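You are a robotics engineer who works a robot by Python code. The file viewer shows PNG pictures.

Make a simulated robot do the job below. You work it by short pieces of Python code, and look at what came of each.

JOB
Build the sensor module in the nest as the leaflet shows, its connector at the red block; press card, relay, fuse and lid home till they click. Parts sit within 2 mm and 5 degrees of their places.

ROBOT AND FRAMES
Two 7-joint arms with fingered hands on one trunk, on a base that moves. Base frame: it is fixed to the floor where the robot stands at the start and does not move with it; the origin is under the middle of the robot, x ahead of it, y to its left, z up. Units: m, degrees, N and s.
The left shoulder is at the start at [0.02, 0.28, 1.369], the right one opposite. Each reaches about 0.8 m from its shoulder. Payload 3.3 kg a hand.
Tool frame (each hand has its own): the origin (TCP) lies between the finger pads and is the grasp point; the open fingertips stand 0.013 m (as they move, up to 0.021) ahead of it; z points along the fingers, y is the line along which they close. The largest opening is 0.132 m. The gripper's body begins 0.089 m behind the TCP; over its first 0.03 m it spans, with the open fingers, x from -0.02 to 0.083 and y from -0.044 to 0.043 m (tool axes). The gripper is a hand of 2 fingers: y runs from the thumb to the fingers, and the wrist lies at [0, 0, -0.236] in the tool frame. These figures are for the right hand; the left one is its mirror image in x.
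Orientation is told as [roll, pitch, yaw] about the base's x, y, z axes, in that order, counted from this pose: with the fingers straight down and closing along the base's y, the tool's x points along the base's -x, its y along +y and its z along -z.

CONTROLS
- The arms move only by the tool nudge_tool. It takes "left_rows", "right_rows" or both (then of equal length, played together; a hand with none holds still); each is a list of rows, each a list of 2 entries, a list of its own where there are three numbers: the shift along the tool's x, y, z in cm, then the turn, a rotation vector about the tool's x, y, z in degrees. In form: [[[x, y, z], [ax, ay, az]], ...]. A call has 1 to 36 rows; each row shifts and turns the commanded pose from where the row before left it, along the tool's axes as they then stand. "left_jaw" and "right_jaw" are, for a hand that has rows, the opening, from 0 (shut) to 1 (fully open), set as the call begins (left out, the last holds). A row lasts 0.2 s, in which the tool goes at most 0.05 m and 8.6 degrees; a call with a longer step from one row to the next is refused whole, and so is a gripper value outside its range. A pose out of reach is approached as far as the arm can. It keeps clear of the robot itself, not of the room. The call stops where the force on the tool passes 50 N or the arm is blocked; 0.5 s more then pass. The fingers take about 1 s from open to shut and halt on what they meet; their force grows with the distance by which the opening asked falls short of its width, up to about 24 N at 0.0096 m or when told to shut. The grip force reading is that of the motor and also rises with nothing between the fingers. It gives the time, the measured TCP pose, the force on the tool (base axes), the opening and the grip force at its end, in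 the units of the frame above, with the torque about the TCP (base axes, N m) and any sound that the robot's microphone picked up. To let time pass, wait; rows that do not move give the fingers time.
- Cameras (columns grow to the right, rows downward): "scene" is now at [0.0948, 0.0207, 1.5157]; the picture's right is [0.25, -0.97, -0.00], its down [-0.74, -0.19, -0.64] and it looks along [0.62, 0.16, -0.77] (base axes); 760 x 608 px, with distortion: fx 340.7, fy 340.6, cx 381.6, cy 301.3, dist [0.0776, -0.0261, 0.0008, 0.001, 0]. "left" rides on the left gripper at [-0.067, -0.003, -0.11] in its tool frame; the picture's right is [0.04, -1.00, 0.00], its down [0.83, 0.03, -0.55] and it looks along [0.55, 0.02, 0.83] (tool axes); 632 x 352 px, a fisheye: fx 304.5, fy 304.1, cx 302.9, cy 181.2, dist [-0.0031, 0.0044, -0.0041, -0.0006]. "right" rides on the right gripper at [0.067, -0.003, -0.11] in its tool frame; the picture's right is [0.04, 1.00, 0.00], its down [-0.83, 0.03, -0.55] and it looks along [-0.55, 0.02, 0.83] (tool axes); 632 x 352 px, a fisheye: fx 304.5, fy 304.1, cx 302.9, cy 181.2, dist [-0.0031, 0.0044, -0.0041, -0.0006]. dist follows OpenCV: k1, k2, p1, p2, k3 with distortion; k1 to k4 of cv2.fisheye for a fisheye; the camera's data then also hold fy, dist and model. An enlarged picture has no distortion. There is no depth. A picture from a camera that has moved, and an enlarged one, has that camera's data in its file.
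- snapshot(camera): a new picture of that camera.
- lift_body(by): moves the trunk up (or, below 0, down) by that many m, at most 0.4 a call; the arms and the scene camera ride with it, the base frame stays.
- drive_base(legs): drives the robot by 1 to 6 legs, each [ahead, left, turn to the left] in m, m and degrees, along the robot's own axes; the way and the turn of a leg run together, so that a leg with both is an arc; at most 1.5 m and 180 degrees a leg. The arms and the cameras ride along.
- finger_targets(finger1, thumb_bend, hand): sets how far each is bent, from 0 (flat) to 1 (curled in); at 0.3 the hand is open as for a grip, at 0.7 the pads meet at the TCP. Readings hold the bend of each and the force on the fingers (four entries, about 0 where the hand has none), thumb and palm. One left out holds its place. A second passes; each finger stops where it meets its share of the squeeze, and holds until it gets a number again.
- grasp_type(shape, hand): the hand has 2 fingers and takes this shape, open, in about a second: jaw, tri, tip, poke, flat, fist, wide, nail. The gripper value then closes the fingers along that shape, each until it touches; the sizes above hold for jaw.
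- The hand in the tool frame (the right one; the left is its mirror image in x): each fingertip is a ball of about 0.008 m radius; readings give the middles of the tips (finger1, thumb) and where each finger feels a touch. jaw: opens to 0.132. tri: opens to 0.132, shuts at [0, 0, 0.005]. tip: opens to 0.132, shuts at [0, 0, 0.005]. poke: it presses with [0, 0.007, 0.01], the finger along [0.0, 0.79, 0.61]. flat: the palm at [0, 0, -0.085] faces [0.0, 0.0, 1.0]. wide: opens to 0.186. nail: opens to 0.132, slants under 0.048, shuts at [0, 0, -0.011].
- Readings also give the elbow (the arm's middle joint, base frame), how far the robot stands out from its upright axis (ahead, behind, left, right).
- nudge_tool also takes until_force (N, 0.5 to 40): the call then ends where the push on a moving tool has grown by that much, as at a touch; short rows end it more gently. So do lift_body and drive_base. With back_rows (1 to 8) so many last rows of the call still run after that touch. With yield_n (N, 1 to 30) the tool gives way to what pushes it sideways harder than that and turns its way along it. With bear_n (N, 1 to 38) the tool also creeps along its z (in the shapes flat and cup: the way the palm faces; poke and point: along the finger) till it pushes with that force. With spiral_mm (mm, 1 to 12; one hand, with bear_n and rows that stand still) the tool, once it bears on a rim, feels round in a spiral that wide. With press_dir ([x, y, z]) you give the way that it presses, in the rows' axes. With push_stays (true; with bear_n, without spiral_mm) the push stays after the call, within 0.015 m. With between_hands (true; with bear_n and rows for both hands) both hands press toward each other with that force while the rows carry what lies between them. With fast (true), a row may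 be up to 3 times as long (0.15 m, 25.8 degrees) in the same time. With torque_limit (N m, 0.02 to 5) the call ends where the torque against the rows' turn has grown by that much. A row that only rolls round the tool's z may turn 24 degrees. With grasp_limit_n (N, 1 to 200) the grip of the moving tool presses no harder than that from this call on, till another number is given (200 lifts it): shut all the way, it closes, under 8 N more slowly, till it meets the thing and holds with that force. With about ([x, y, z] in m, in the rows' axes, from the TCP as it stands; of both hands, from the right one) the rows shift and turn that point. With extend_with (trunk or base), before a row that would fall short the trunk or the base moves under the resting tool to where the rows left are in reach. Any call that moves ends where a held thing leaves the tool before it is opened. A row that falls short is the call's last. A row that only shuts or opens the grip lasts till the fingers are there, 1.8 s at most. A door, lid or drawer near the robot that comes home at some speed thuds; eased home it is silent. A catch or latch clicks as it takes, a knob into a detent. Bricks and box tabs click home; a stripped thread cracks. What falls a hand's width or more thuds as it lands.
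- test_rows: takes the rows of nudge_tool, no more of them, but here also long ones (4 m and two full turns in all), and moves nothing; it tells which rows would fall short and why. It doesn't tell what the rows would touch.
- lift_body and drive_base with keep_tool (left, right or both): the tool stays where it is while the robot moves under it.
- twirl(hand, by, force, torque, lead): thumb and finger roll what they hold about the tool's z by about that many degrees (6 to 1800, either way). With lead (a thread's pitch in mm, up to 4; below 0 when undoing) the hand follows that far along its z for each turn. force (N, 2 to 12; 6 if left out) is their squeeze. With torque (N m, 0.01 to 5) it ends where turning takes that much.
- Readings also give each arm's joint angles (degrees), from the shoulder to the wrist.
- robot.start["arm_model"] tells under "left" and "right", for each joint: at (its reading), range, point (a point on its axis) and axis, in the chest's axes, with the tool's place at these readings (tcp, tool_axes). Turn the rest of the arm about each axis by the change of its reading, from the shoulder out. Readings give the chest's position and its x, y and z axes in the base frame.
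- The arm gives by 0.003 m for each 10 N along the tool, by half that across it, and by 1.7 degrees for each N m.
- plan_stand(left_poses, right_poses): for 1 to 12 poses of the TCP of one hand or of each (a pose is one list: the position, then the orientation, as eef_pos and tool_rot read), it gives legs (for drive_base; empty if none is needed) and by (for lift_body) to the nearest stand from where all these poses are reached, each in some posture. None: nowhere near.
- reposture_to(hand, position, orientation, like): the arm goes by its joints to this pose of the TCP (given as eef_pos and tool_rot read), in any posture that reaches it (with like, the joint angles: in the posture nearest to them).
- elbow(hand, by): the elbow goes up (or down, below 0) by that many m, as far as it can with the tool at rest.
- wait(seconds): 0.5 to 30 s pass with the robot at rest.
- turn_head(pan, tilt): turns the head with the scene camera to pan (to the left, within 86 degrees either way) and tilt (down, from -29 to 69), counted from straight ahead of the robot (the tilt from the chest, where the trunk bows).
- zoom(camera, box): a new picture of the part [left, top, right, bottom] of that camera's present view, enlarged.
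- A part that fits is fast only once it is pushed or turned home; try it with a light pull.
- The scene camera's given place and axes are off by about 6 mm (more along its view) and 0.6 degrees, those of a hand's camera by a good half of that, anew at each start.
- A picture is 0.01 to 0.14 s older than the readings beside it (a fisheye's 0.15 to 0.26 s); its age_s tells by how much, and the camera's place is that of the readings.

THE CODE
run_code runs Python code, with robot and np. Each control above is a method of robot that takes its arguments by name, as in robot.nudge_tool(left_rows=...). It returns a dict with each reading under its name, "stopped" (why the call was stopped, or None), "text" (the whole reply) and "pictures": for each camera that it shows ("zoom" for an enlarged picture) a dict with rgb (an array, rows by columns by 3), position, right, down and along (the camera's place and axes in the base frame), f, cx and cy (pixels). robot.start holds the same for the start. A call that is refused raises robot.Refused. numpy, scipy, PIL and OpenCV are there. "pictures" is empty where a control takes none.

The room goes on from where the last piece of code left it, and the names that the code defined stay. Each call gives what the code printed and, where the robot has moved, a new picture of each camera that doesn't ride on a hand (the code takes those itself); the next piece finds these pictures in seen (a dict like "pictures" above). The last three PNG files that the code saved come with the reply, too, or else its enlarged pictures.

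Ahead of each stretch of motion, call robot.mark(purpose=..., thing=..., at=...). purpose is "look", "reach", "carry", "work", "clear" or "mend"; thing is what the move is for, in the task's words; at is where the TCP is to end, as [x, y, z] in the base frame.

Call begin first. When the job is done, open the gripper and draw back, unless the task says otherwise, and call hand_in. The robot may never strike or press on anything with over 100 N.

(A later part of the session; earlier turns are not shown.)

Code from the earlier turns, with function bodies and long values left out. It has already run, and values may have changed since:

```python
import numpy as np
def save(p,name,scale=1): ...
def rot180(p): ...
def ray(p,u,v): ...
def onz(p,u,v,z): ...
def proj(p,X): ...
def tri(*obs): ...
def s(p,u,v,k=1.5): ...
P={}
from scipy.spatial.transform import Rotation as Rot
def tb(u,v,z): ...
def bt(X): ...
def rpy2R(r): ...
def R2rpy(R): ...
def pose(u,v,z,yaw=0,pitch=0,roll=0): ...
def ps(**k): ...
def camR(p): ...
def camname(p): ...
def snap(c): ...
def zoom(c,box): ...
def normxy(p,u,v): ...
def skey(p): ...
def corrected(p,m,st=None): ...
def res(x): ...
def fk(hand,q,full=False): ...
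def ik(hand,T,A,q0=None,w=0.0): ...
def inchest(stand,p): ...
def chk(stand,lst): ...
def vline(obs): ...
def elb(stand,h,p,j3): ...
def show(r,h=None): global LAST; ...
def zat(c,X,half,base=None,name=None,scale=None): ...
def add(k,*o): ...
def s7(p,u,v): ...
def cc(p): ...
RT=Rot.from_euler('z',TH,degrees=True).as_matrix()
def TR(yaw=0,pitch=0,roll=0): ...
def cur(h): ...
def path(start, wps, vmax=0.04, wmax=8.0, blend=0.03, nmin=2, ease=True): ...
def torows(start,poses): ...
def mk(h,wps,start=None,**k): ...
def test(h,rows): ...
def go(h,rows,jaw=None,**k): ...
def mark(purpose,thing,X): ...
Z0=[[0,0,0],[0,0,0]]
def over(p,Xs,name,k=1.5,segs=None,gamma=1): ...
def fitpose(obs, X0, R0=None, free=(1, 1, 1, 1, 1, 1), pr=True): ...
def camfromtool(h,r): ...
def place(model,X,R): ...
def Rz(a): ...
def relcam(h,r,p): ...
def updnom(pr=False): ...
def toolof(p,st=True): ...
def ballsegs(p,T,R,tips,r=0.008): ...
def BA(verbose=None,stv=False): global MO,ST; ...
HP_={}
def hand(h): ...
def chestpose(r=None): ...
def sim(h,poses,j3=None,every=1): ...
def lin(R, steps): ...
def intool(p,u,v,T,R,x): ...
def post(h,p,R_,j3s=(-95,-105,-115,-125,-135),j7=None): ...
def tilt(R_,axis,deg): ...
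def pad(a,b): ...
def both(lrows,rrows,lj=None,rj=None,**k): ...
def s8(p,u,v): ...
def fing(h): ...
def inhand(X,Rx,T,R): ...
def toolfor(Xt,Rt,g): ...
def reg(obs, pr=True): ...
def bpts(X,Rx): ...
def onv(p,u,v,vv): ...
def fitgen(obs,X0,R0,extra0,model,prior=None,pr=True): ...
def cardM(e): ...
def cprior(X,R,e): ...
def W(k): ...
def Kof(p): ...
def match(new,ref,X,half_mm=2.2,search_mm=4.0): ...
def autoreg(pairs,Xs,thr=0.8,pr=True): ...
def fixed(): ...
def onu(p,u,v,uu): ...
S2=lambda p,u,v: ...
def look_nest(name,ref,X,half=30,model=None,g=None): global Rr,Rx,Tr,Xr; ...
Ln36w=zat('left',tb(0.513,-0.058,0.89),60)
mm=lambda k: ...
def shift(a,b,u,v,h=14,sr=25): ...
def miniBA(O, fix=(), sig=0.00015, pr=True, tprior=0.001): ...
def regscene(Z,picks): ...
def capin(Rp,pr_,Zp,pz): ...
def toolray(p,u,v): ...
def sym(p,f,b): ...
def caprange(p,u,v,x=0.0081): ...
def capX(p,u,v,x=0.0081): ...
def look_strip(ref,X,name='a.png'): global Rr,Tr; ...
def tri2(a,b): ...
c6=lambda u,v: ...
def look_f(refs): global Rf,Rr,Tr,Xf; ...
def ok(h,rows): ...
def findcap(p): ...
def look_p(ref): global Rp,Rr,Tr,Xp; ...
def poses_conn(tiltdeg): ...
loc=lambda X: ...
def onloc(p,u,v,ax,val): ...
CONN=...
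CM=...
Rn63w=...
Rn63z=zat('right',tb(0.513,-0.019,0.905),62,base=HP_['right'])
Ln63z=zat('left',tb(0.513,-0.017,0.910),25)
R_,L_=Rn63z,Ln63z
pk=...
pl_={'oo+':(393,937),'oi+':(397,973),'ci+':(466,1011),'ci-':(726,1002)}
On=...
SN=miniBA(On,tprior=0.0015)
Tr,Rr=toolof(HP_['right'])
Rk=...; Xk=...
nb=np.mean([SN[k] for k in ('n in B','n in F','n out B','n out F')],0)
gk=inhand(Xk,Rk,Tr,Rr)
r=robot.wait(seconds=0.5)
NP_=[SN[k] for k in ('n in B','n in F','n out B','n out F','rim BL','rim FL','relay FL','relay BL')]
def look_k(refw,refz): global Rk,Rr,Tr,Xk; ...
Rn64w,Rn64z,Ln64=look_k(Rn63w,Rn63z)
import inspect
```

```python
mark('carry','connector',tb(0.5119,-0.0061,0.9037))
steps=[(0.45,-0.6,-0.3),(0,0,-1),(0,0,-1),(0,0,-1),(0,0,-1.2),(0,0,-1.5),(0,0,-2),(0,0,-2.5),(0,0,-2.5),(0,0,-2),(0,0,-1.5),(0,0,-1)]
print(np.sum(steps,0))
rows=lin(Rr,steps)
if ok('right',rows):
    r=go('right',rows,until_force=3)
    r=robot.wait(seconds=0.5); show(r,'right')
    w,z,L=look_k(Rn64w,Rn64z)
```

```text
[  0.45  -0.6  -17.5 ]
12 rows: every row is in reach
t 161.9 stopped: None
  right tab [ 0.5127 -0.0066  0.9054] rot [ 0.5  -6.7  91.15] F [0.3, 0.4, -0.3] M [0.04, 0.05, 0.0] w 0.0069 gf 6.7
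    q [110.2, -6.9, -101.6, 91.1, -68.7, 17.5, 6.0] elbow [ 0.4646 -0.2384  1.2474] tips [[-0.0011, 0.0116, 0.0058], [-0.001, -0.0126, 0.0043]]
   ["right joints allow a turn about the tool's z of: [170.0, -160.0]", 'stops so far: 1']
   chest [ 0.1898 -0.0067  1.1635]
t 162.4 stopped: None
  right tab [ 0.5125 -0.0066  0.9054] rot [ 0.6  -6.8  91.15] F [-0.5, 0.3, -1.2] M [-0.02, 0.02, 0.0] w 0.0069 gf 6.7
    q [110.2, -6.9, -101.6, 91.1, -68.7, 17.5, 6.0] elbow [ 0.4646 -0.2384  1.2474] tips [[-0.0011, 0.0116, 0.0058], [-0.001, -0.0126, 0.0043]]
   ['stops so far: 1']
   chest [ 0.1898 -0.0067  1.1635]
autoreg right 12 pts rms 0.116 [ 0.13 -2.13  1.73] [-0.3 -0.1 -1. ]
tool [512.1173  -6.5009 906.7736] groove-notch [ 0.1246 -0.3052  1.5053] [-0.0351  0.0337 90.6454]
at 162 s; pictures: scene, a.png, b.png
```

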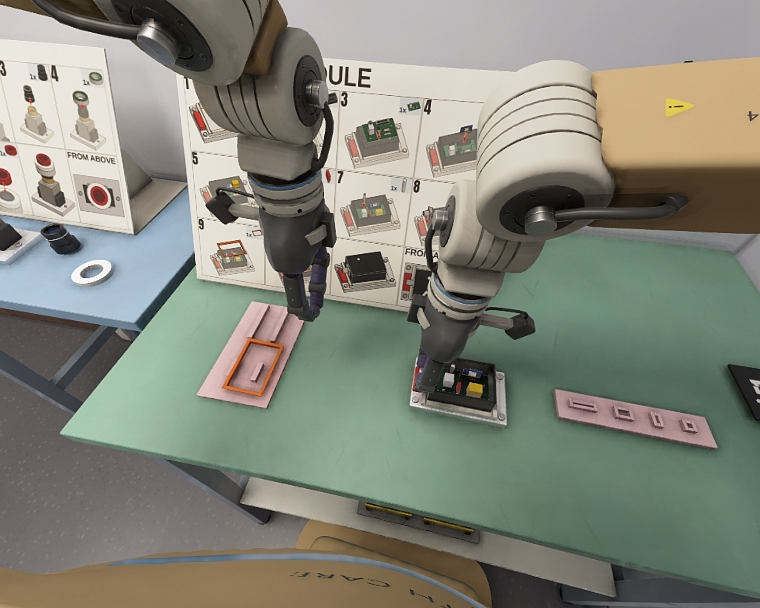

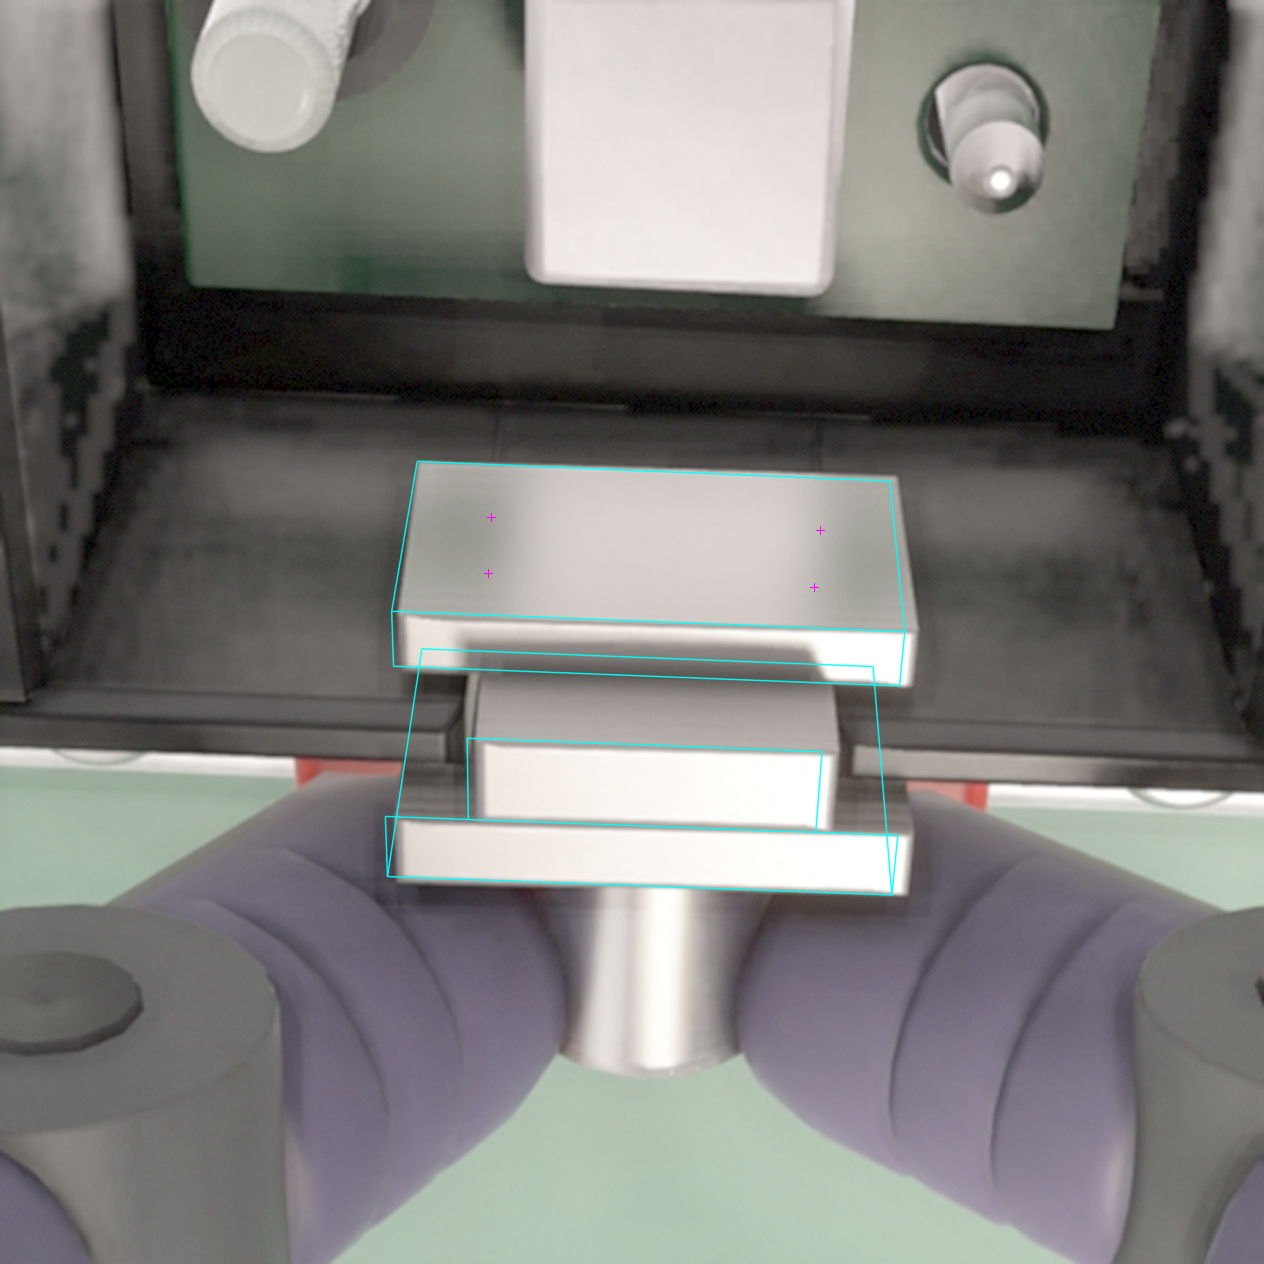

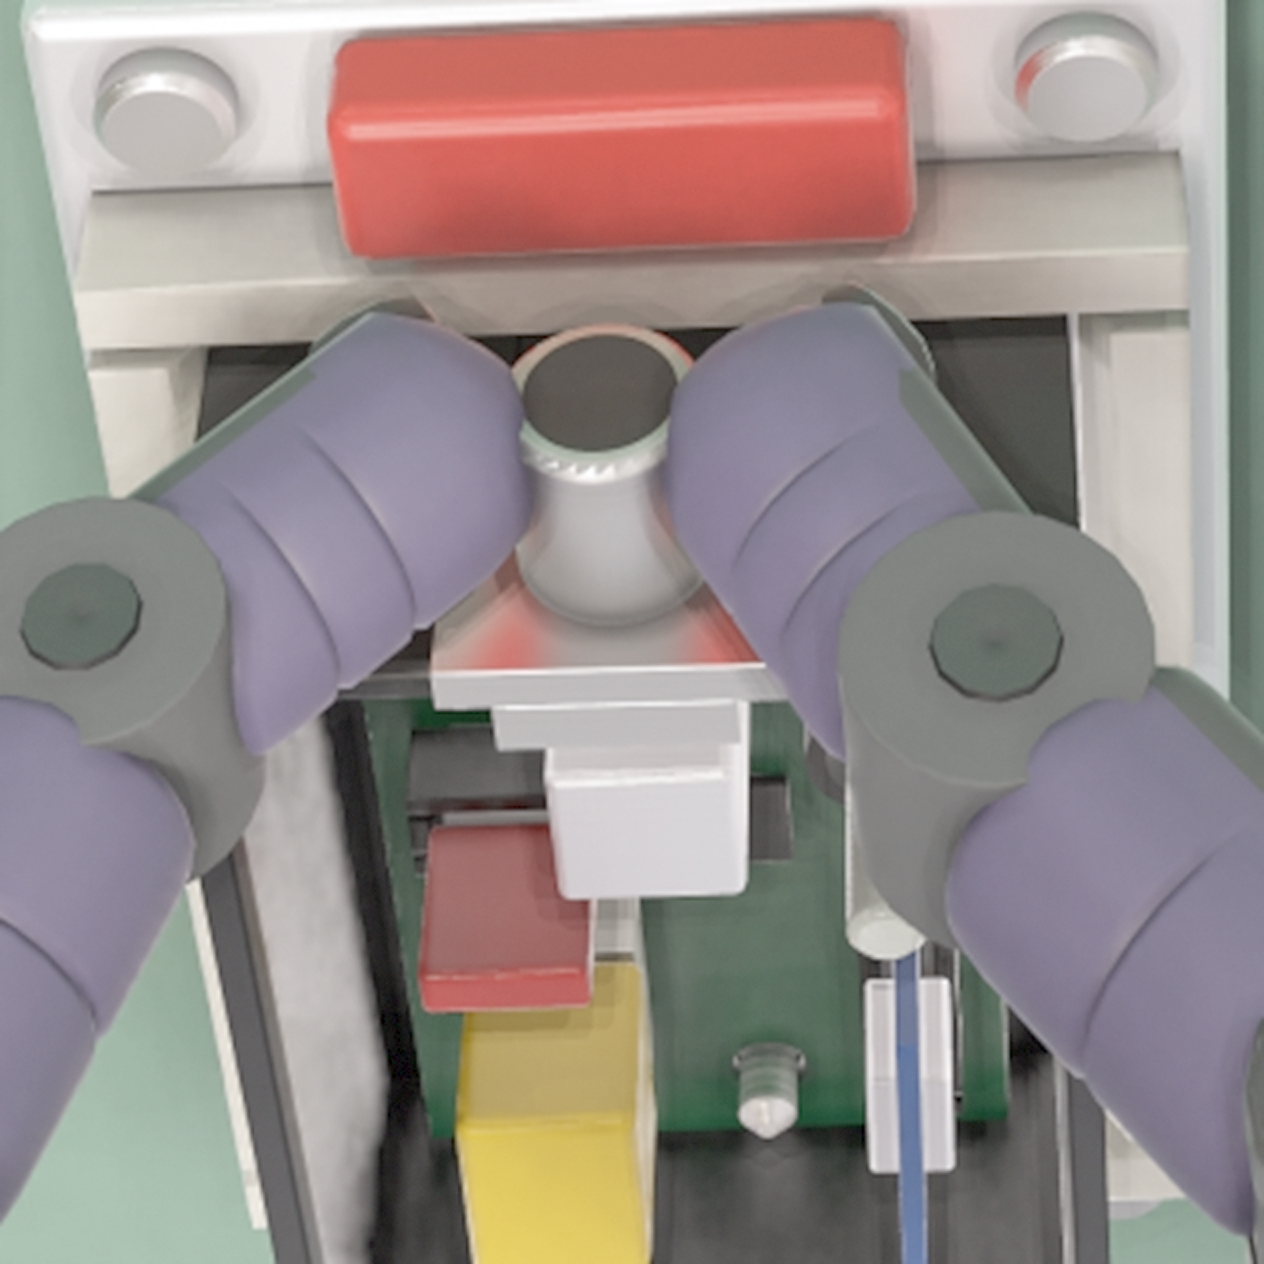

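```python
mark('work','connector',tb(0.5125,-0.0066,0.902))
rows=lin(Rr,[(0,0,-1),(0,0,-1),(0,0,-0.8),(0,0,-0.7),(0,0,-0.7),(0,0,-0.6)])
r=go('right',rows,until_force=4)
r=robot.wait(seconds=0.5); show(r,'right')
w,z,L=look_k(Rn64w,Rn64z)
```

```text
t 163.9 stopped: None
  right tab [ 0.5111 -0.005   0.9011] rot [ 0.6  -6.8  91.15] F [0.6, 1.0, 2.9] M [-0.02, 0.0, -0.03] w 0.0069 gf 7.1
    q [109.5, -7.1, -102.0, 90.9, -68.4, 17.0, 5.9] elbow [ 0.464  -0.2404  1.2437] tips [[-0.0011, 0.0116, 0.0058], [-0.001, -0.0126, 0.0043]]
   ["right joints allow a turn about the tool's z of: [170.0, -150.0]", 'stops so far: 1']
   chest [ 0.1896 -0.0066  1.1636]
t 164.4 stopped: None
  right tab [ 0.5111 -0.0049  0.901 ] rot [ 0.6  -6.8  91.15] F [-0.1, 0.6, 2.4] M [-0.02, 0.01, 0.0] w 0.0069 gf 6.5
    q [109.5, -7.1, -102.0, 90.8, -68.4, 17.0, 5.9] elbow [ 0.464  -0.2404  1.2437] tips [[-0.0011, 0.0116, 0.0058], [-0.001, -0.0126, 0.0043]]
   ['stops so far: 1']
   chest [ 0.1895 -0.0067  1.1635]
autoreg right 11 pts rms 0.097 [ 0.28 -1.59  0.41] [-0.4 -0.  -1.1]
tool [512.211   -5.9539 902.07  ] groove-notch [ 0.1979  0.2642 -3.2178] [ 0.0317 -0.0458 90.6403]
at 164 s; pictures: scene, a.png, b.png
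```

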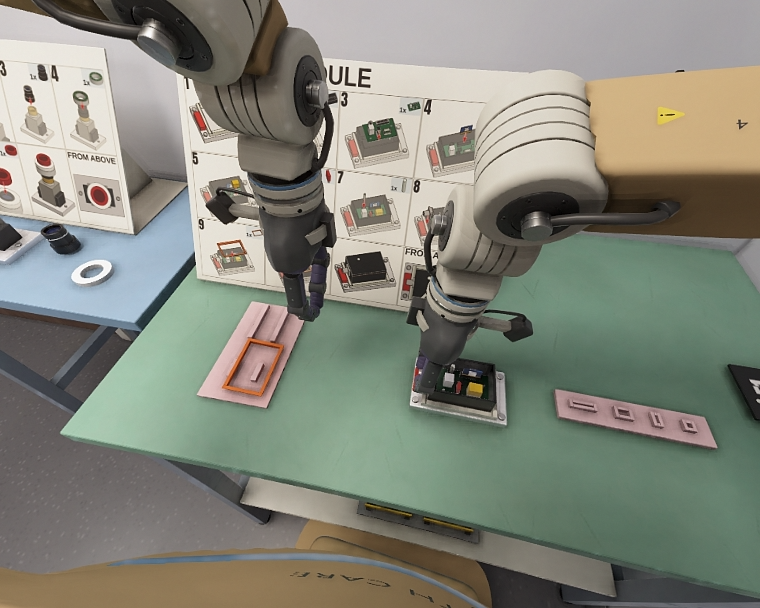

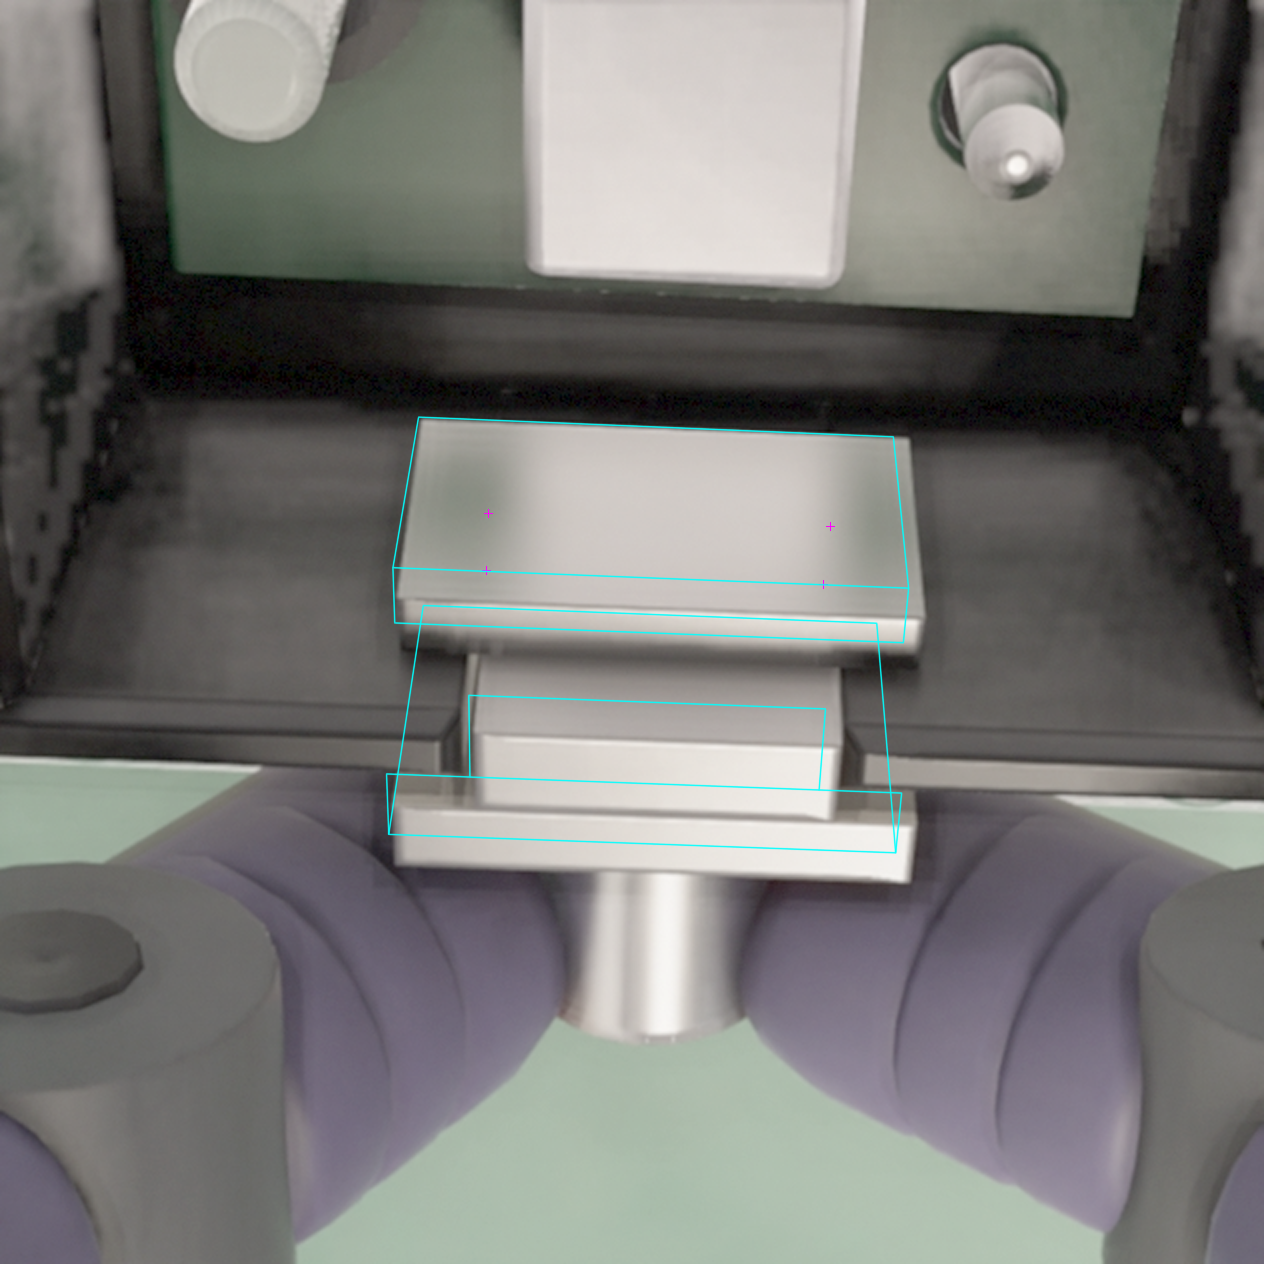

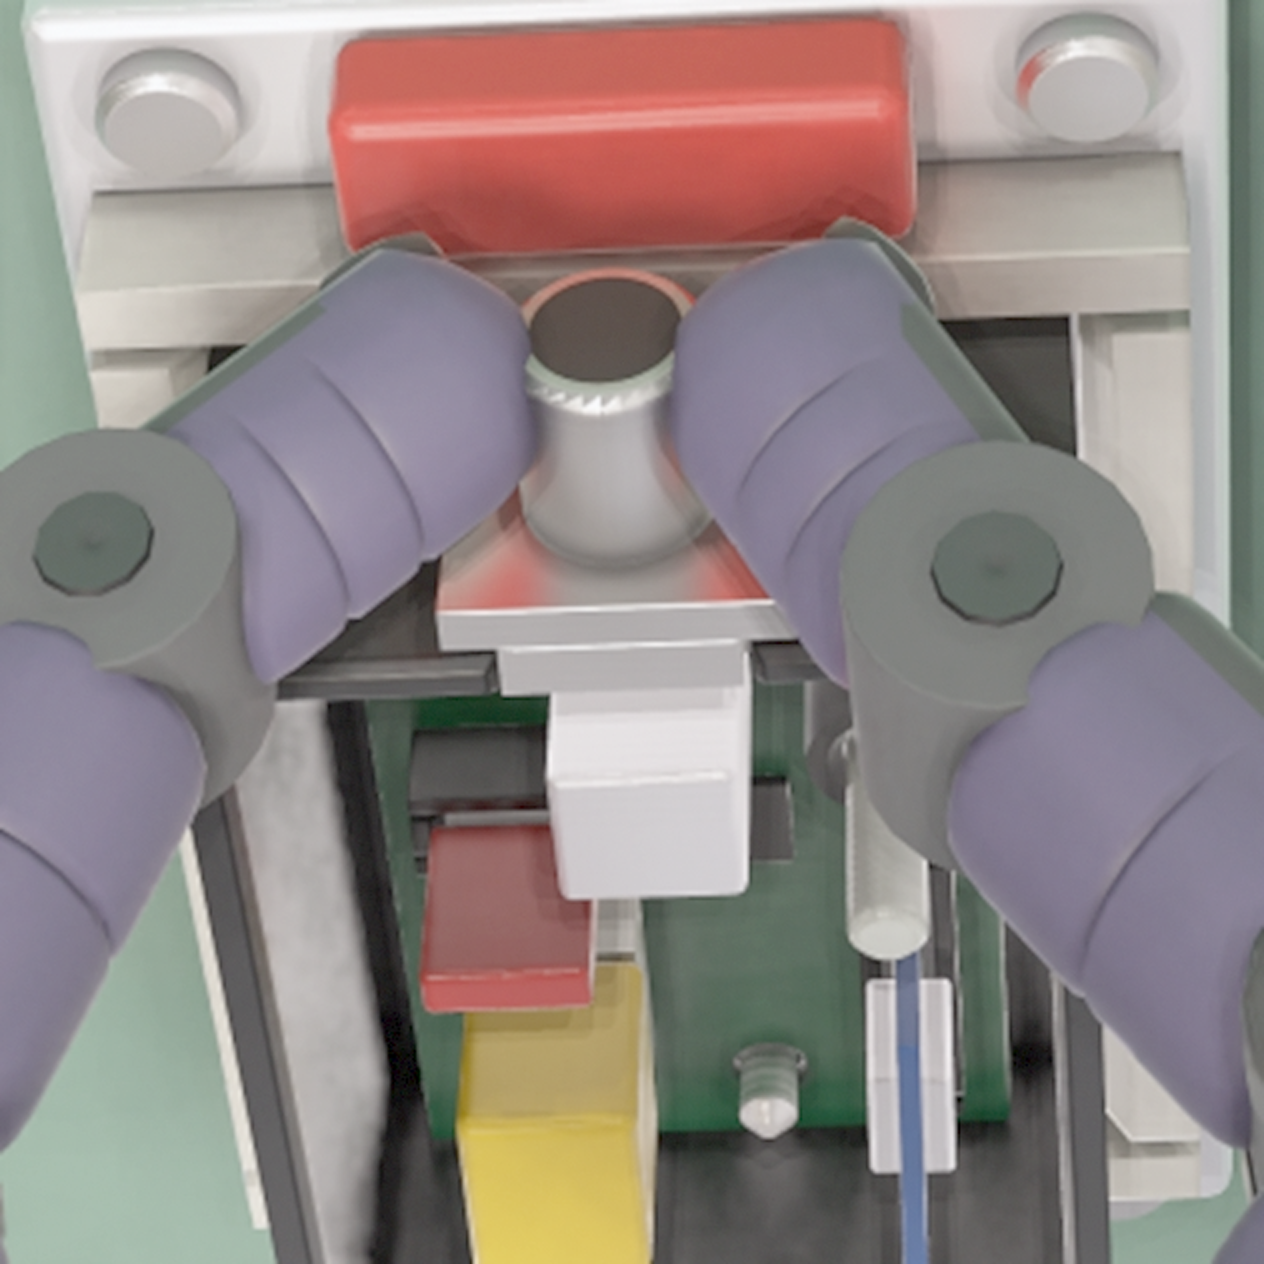

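```python
mark('clear','connector',tb(0.5115,-0.0055,0.903))
r=go('right',lin(Rr,[(0,0,1.0)])+[Z0]*4,jaw=0.14)
w,z,L=look_k(Rn64w,Rn64z)
over(z,[],'a.png',k=2,gamma=0.55)
```

```text
t 165.5 stopped: None
  right tab [ 0.511  -0.0055  0.9011] rot [ 0.6  -6.7  91.15] F [0.6, 0.4, -0.1] M [-0.01, -0.02, 0.01] w 0.0165 gf 0.0
    q [109.6, -7.0, -102.0, 91.0, -68.4, 16.9, 6.0] elbow [ 0.464  -0.2404  1.2437] tips [[-0.0005, 0.0171, 0.0063], [-0.0001, -0.0159, 0.0042]]
   ["right joints allow a turn about the tool's z of: [170.0, -150.0]", 'stops so far: 1']
   chest [ 0.1897 -0.0067  1.1635]
autoreg right 11 pts rms 0.122 [ 0.86 -1.72 -0.22] [-0.4  0.1 -1.4]
tool [512.2306  -6.6522 902.045 ] groove-notch [ 0.2155 -0.4738 -3.2099] [-0.0266  0.0906 90.5596]
at 166 s; pictures: scene, b.png, a.png
```

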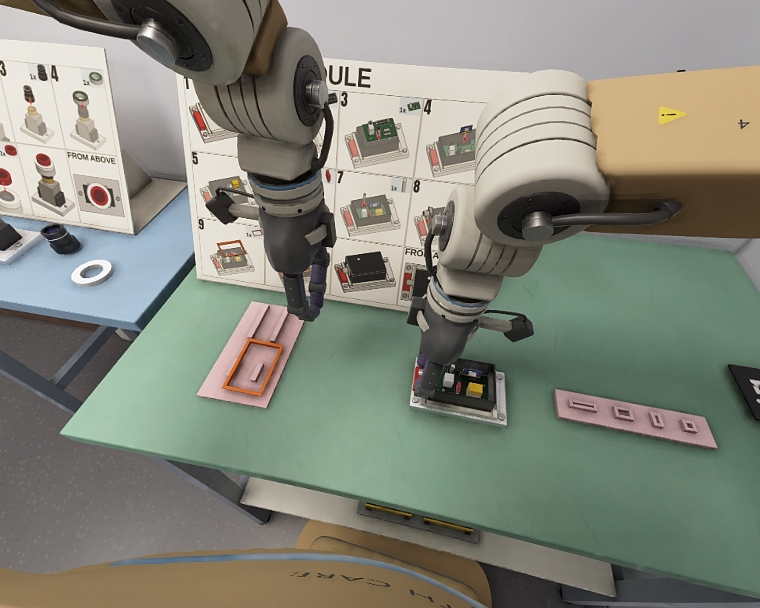

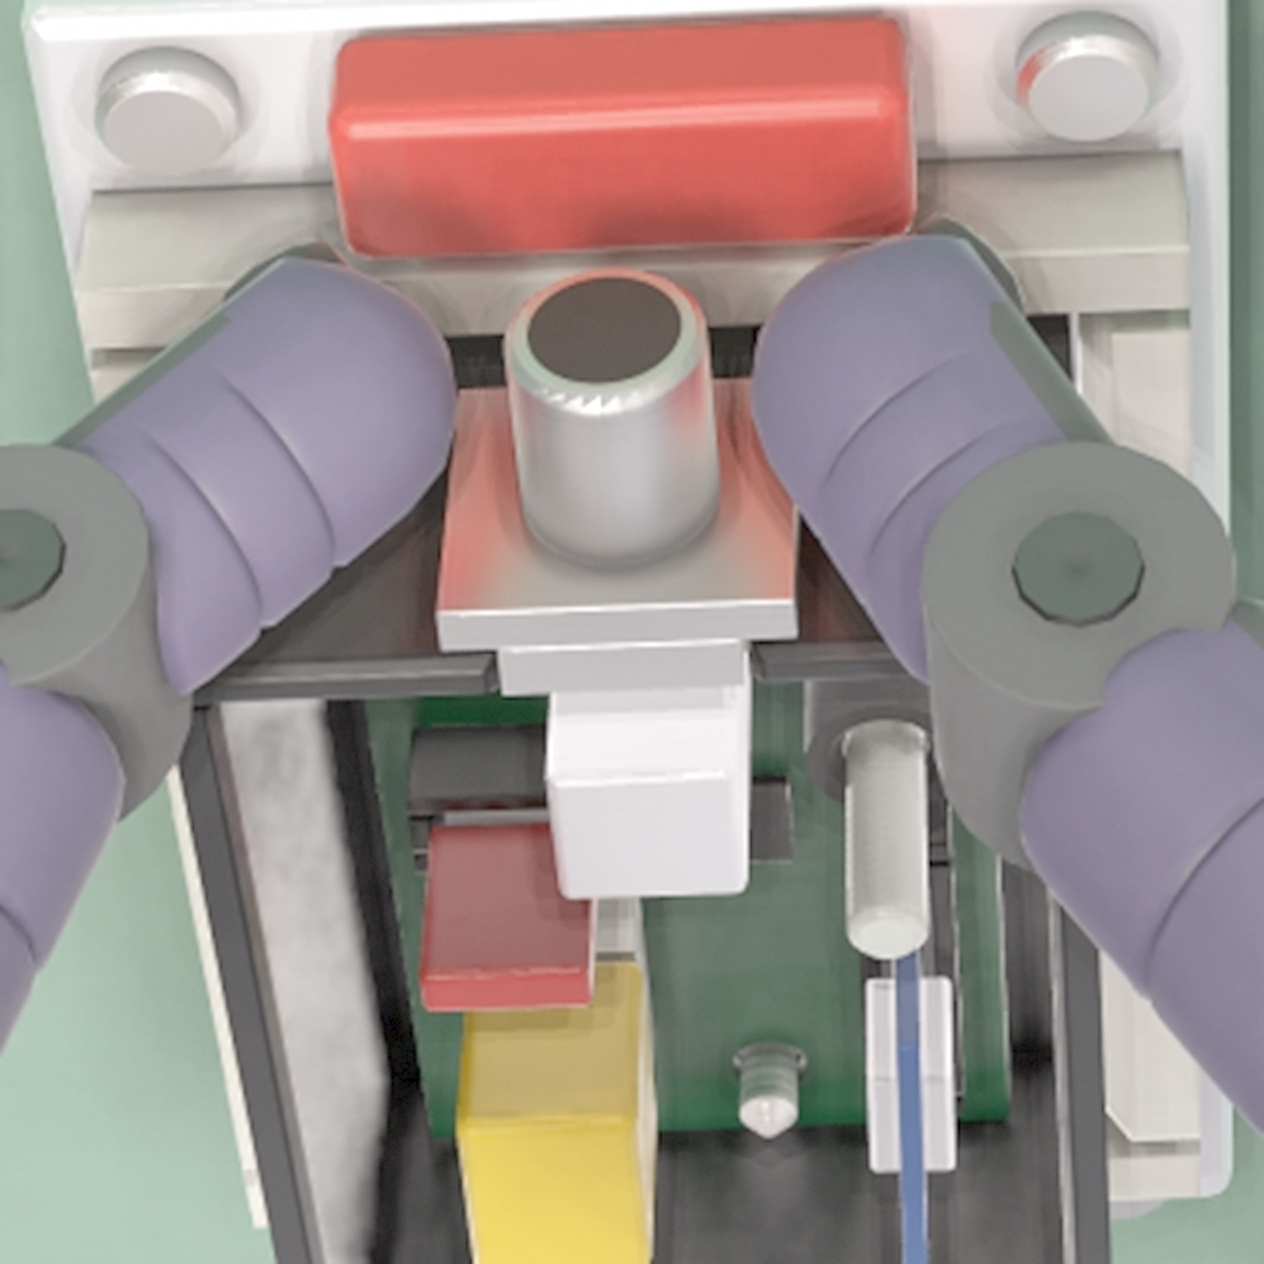

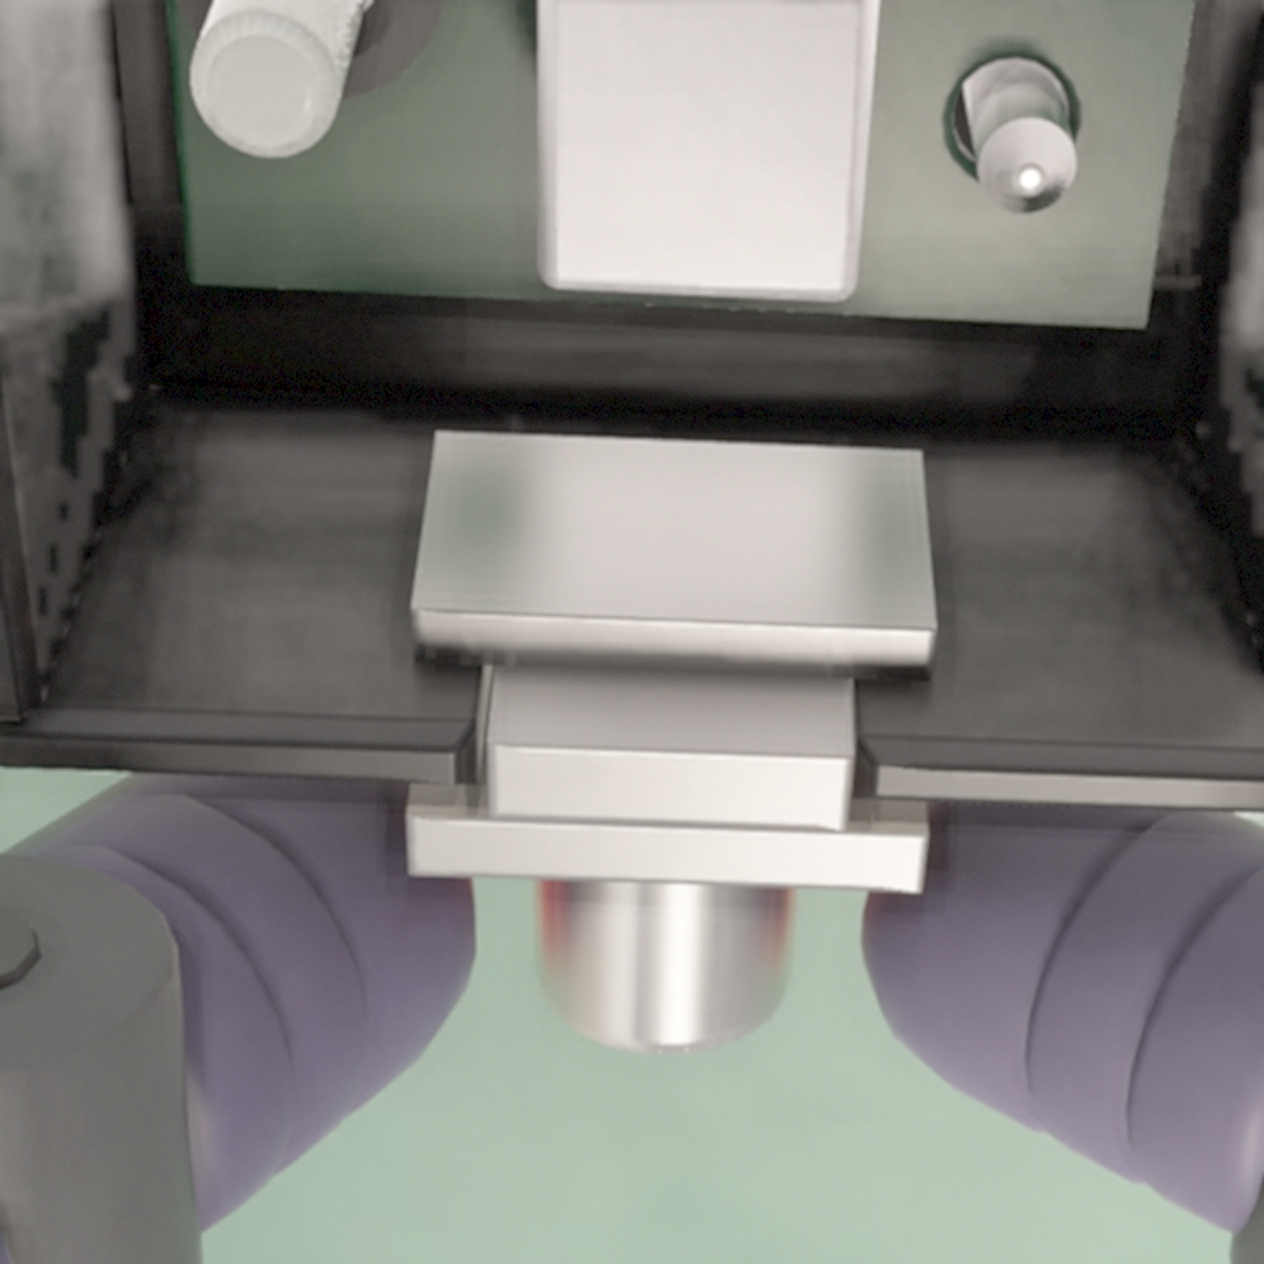

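```python
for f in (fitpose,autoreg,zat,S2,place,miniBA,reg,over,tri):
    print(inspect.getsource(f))
print(CM); print(CONN); print([bt(x)*1000 for x in NP_], bt(nb)*1000)
print(list(P.keys()))
```

```text
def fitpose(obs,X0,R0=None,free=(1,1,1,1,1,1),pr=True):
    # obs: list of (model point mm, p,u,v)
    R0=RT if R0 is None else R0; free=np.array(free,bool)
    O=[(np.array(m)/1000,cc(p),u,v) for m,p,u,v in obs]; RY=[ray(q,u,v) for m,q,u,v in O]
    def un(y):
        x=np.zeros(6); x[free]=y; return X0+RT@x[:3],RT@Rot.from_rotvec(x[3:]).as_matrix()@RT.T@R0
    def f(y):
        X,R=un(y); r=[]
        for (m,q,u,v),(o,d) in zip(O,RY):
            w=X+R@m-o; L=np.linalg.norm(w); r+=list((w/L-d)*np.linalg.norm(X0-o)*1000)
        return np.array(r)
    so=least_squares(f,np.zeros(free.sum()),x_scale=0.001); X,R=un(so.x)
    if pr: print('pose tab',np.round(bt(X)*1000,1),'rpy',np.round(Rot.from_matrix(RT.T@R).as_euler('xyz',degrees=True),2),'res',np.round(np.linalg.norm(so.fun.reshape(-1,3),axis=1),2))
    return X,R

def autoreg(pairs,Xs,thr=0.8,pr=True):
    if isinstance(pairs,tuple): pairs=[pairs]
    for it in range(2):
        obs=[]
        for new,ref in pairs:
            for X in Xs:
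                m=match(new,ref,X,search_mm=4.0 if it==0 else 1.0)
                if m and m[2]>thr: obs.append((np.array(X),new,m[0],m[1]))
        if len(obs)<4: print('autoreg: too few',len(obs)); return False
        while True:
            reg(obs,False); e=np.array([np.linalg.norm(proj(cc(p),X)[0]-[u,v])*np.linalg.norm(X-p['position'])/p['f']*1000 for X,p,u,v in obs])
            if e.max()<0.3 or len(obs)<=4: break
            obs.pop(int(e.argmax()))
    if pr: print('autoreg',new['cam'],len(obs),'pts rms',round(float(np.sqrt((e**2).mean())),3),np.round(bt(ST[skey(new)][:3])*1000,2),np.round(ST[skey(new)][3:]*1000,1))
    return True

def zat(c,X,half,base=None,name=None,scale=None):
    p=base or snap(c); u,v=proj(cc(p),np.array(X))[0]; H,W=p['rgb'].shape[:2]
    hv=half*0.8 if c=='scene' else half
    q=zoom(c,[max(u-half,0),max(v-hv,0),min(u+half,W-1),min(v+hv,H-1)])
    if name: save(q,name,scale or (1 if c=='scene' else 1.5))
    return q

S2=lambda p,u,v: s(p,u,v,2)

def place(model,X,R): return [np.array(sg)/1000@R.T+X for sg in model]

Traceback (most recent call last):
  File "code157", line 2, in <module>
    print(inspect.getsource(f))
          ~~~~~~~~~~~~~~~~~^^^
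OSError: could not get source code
at 166 s; pictures: none, as the robot has not moved
```

```python
print(CM); print(CONN); print([bt(x)*1000 for x in NP_], bt(nb)*1000)
print(list(P.keys()))
```

```text
{'oo-': (0, -10.4, 0), 'oo+': (0, 10.4, 0), 'oi-': (-2.93, -10.4, 0), 'oi+': (-2.93, 10.4, 0), 'ci-': (-6.65, -7.05, 0), 'ci+': (-6.65, 7.05, 0), 'ig-': (-6.83, -10.4, -5.25), 'ig+': (-6.83, 10.4, -5.25), 'ii-': (-9.33, -10.4, -5.25), 'ii+': (-9.33, 10.4, -5.25), 'ib-': (-9.33, -10.4, -18.5), 'ib+': (-9.33, 10.4, -18.5)}
[[[0, -10.4, 0], [0, 10.4, 0], [-2.93, 10.4, 0], [-2.93, -10.4, 0], [0, -10.4, 0], [0, -10.4, -18.5], [0, 10.4, -18.5], [0, 10.4, 0]], [[-2.93, -7.05, 0], [-6.75, -7.05, 0], [-6.75, 7.05, 0], [-2.93, 7.05, 0]], [[-6.8, -10.4, -5.25], [-6.8, 10.4, -5.25], [-9.33, 10.4, -5.25], [-9.33, -10.4, -5.25], [-6.8, -10.4, -5.25]], [[-9.33, -10.4, -5.25], [-9.33, -10.4, -18.5], [-9.33, 10.4, -18.5], [-9.33, 10.4, -5.25]], [[13, np.float64(6.0), np.float64(-9.25)], [13, np.float64(5.85972333426052), np.float64(-7.960177358733856)], [13, np.float64(5.445452518025742), np.float64(-6.730665390638412)], [13, np.float64(4.776558394233863), np.float64(-5.618954708837409)], [13, np.float64(3.884317708690966), np.float64(-4.677027669234182)], [13, np.float64(2.810450644198741), np.float64(-3.9489277333238624)], [13, np.float64(1.6051700311753245), np.float64(-3.4687000448846614)], [13, np.float64(0.32483345151250564), np.float64(-3.258799516893257)], [13, np.float64(-0.9706919793165885), np.float64(-3.3290408647508434)], [13, np.float64(-2.2208289320394865), np.float64(-3.6761396810992517)], [13, np.float64(-3.3671223921742937), np.float64(-4.283866011058657)], [13, np.float64(-4.355972951538785), np.float64(-5.12380324687946)], [13, np.float64(-5.141143057005536), np.float64(-6.15667685693787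)], [13, np.float64(-5.685919027096815), np.float64(-7.334190819184121)], [13, np.float64(-5.964827742926158), np.float64(-8.60128588945635)], [13, np.float64(-5.964827742926158), np.float64(-9.89871411054365)], [13, np.float64(-5.685919027096815), np.float64(-11.165809180815879)], [13, np.float64(-5.141143057005535), np.float64(-12.34332314306213)], [13, np.float64(-4.355972951538784), np.float64(-13.37619675312054)], [13, np.float64(-3.367122392174295), np.float64(-14.216133988941342)], [13, np.float64(-2.2208289320394865), np.float64(-14.82386031890075)], [13, np.float64(-0.9706919793165886), np.float64(-15.170959135249156)], [13, np.float64(0.3248334515125055), np.float64(-15.241200483106743)], [13, np.float64(1.6051700311753259), np.float64(-15.031299955115337)], [13, np.float64(2.810450644198742), np.float64(-14.551072266676137)], [13, np.float64(3.8843177086909675), np.float64(-13.822972330765818)], [13, np.float64(4.776558394233864), np.float64(-12.88104529116259)], [13, np.float64(5.445452518025741), np.float64(-11.76933460936159)], [13, np.float64(5.85972333426052), np.float64(-10.539822641266147)], [13, np.float64(6.0), np.float64(-9.250000000000002)]]]
[array([520.1897, -21.0682, 889.137 ]), array([505.3049, -21.2308, 889.0295]), array([520.2869, -18.1684, 888.9848]), array([505.3711, -18.299 , 888.9131]), array([540.2565, -18.6331, 906.076 ]), array([485.4333, -19.1641, 906.0043]), array([498.0728, -68.2258, 901.6343]), array([510.0642, -68.107 , 901.8062])] [512.7881 -19.6916 889.0161]
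['strip FL', 'strip BL', 'strip BR', 'strip FR', 'pipe top', 'lid dot', 'lid FL', 'lid FR', 'lid BR', 'lid BL', 'hous FL', 'hous FR', 'hous BR', 'hous FLb', 'hous FRb', 'pin', 'conn face', 'pcb FL', 'pcb FR', 'pcb BR', 'pcb BL', 'pcb h1', 'pcb h2', 'gas BL', 'gas BR', 'gas FR', 'gas FL', 'mat FL', 'mat FR', 'mat BL', 'shelfFL', 'legfoot', 'screwFL', 'screwBL', 'screwFR', 'wallBL', 'wallFL', 'screwBR', 'wallBR', 'wallFR', 'nfloorBL', 'nfloorBR', 'ring', 'blk BL', 'blk BR', 'blk FR', 'blk FL', 'sock BL', 'sock BR', 'sock FR', 'sock FL', 'slot BL', 'slot BR', 'slot FL', 'slot FR', 'fh FL', 'fh BL', 'fh BR', 'fh FR', 'mat BR', 'card L', 'card R', 'relay BL', 'relay BR', 'relay FR', 'relay FL', 'fuse B', 'fuse F', 'hous BL', 'notch Lb', 'notch Rb', 'conn a', 'conn b', 'conn c', 'conn d', 'conn e', 'conn f', 'conn g', 'conn h', 'h2 FL', 'h2 FR', 'h2 BR', 'h2 BL', 'h2 FLb', 'h2 FRb', 'h2 pin', 'h2 nL', 'h2 nR', 'h3 FL', 'h3 FR', 'h3 BL', 'h3 FLb', 'h3 FRb', 'h3 pin', 'h3 nL', 'h3 nR', 'h4 FR', 'h4 BR', 'h4 BL', 'h4 pin', 'n FR', 'n FL', 'n BL', 'n BR', 'n pin1', 'n railBL', 'n notchB', 'hcard FL', 'hcard FR', 'hcard FLb', 'shield R', 'shield L', 'shield Rb', 'relay FLb', 'fuse FLb', 'n notchF', 'n pin2']
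at 166 s; pictures: none, as the robot has not moved
```

```python
zk,Lk=z,L
pk={'oo-':(410,875),'oo+':(923,892),'oi-':(409,815),'oi+':(928,835),'ci-':(490,743),'ci+':(851,757),'ii-':(412,610),'ii+':(936,630),'ib-':(435,431),'ib+':(922,451)}
obs=[(CM[k],)+S2(zk,*v) for k,v in pk.items()]
Xk2,Rk2=fitpose(obs,Xk,Rk)
print(bt(Xk2+Rk2@np.array([-4.88,0,-18.5])/1000-nb)*1000)
over(zk,NP_,'a.png',k=2,gamma=0.55,segs=place(CONN,Xk2,Rk2))
hand('left'); Lw=zat('left',tb(0.513,-0.04,0.895),70,base=HP_['left'])
autoreg((Lw,Ln36w),[P[k] for k in ('screwFL','screwBL','wallFL','wallBL','wallFR','wallBR') if k in P]+[W('blk BL'),W('blk FL'),W('blk BR'),W('blk FR'),P['n pin2']])
over(Lk,NP_,'b.png',k=2,gamma=0.55,segs=place(CONN,Xk2,Rk2))
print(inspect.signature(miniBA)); 
```

```text
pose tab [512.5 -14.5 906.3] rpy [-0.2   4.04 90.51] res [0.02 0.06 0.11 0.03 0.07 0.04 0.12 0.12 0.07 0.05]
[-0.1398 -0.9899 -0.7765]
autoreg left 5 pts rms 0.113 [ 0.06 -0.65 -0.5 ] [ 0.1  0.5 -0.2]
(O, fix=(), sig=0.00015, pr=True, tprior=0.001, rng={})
at 166 s; pictures: a.png, b.png
```

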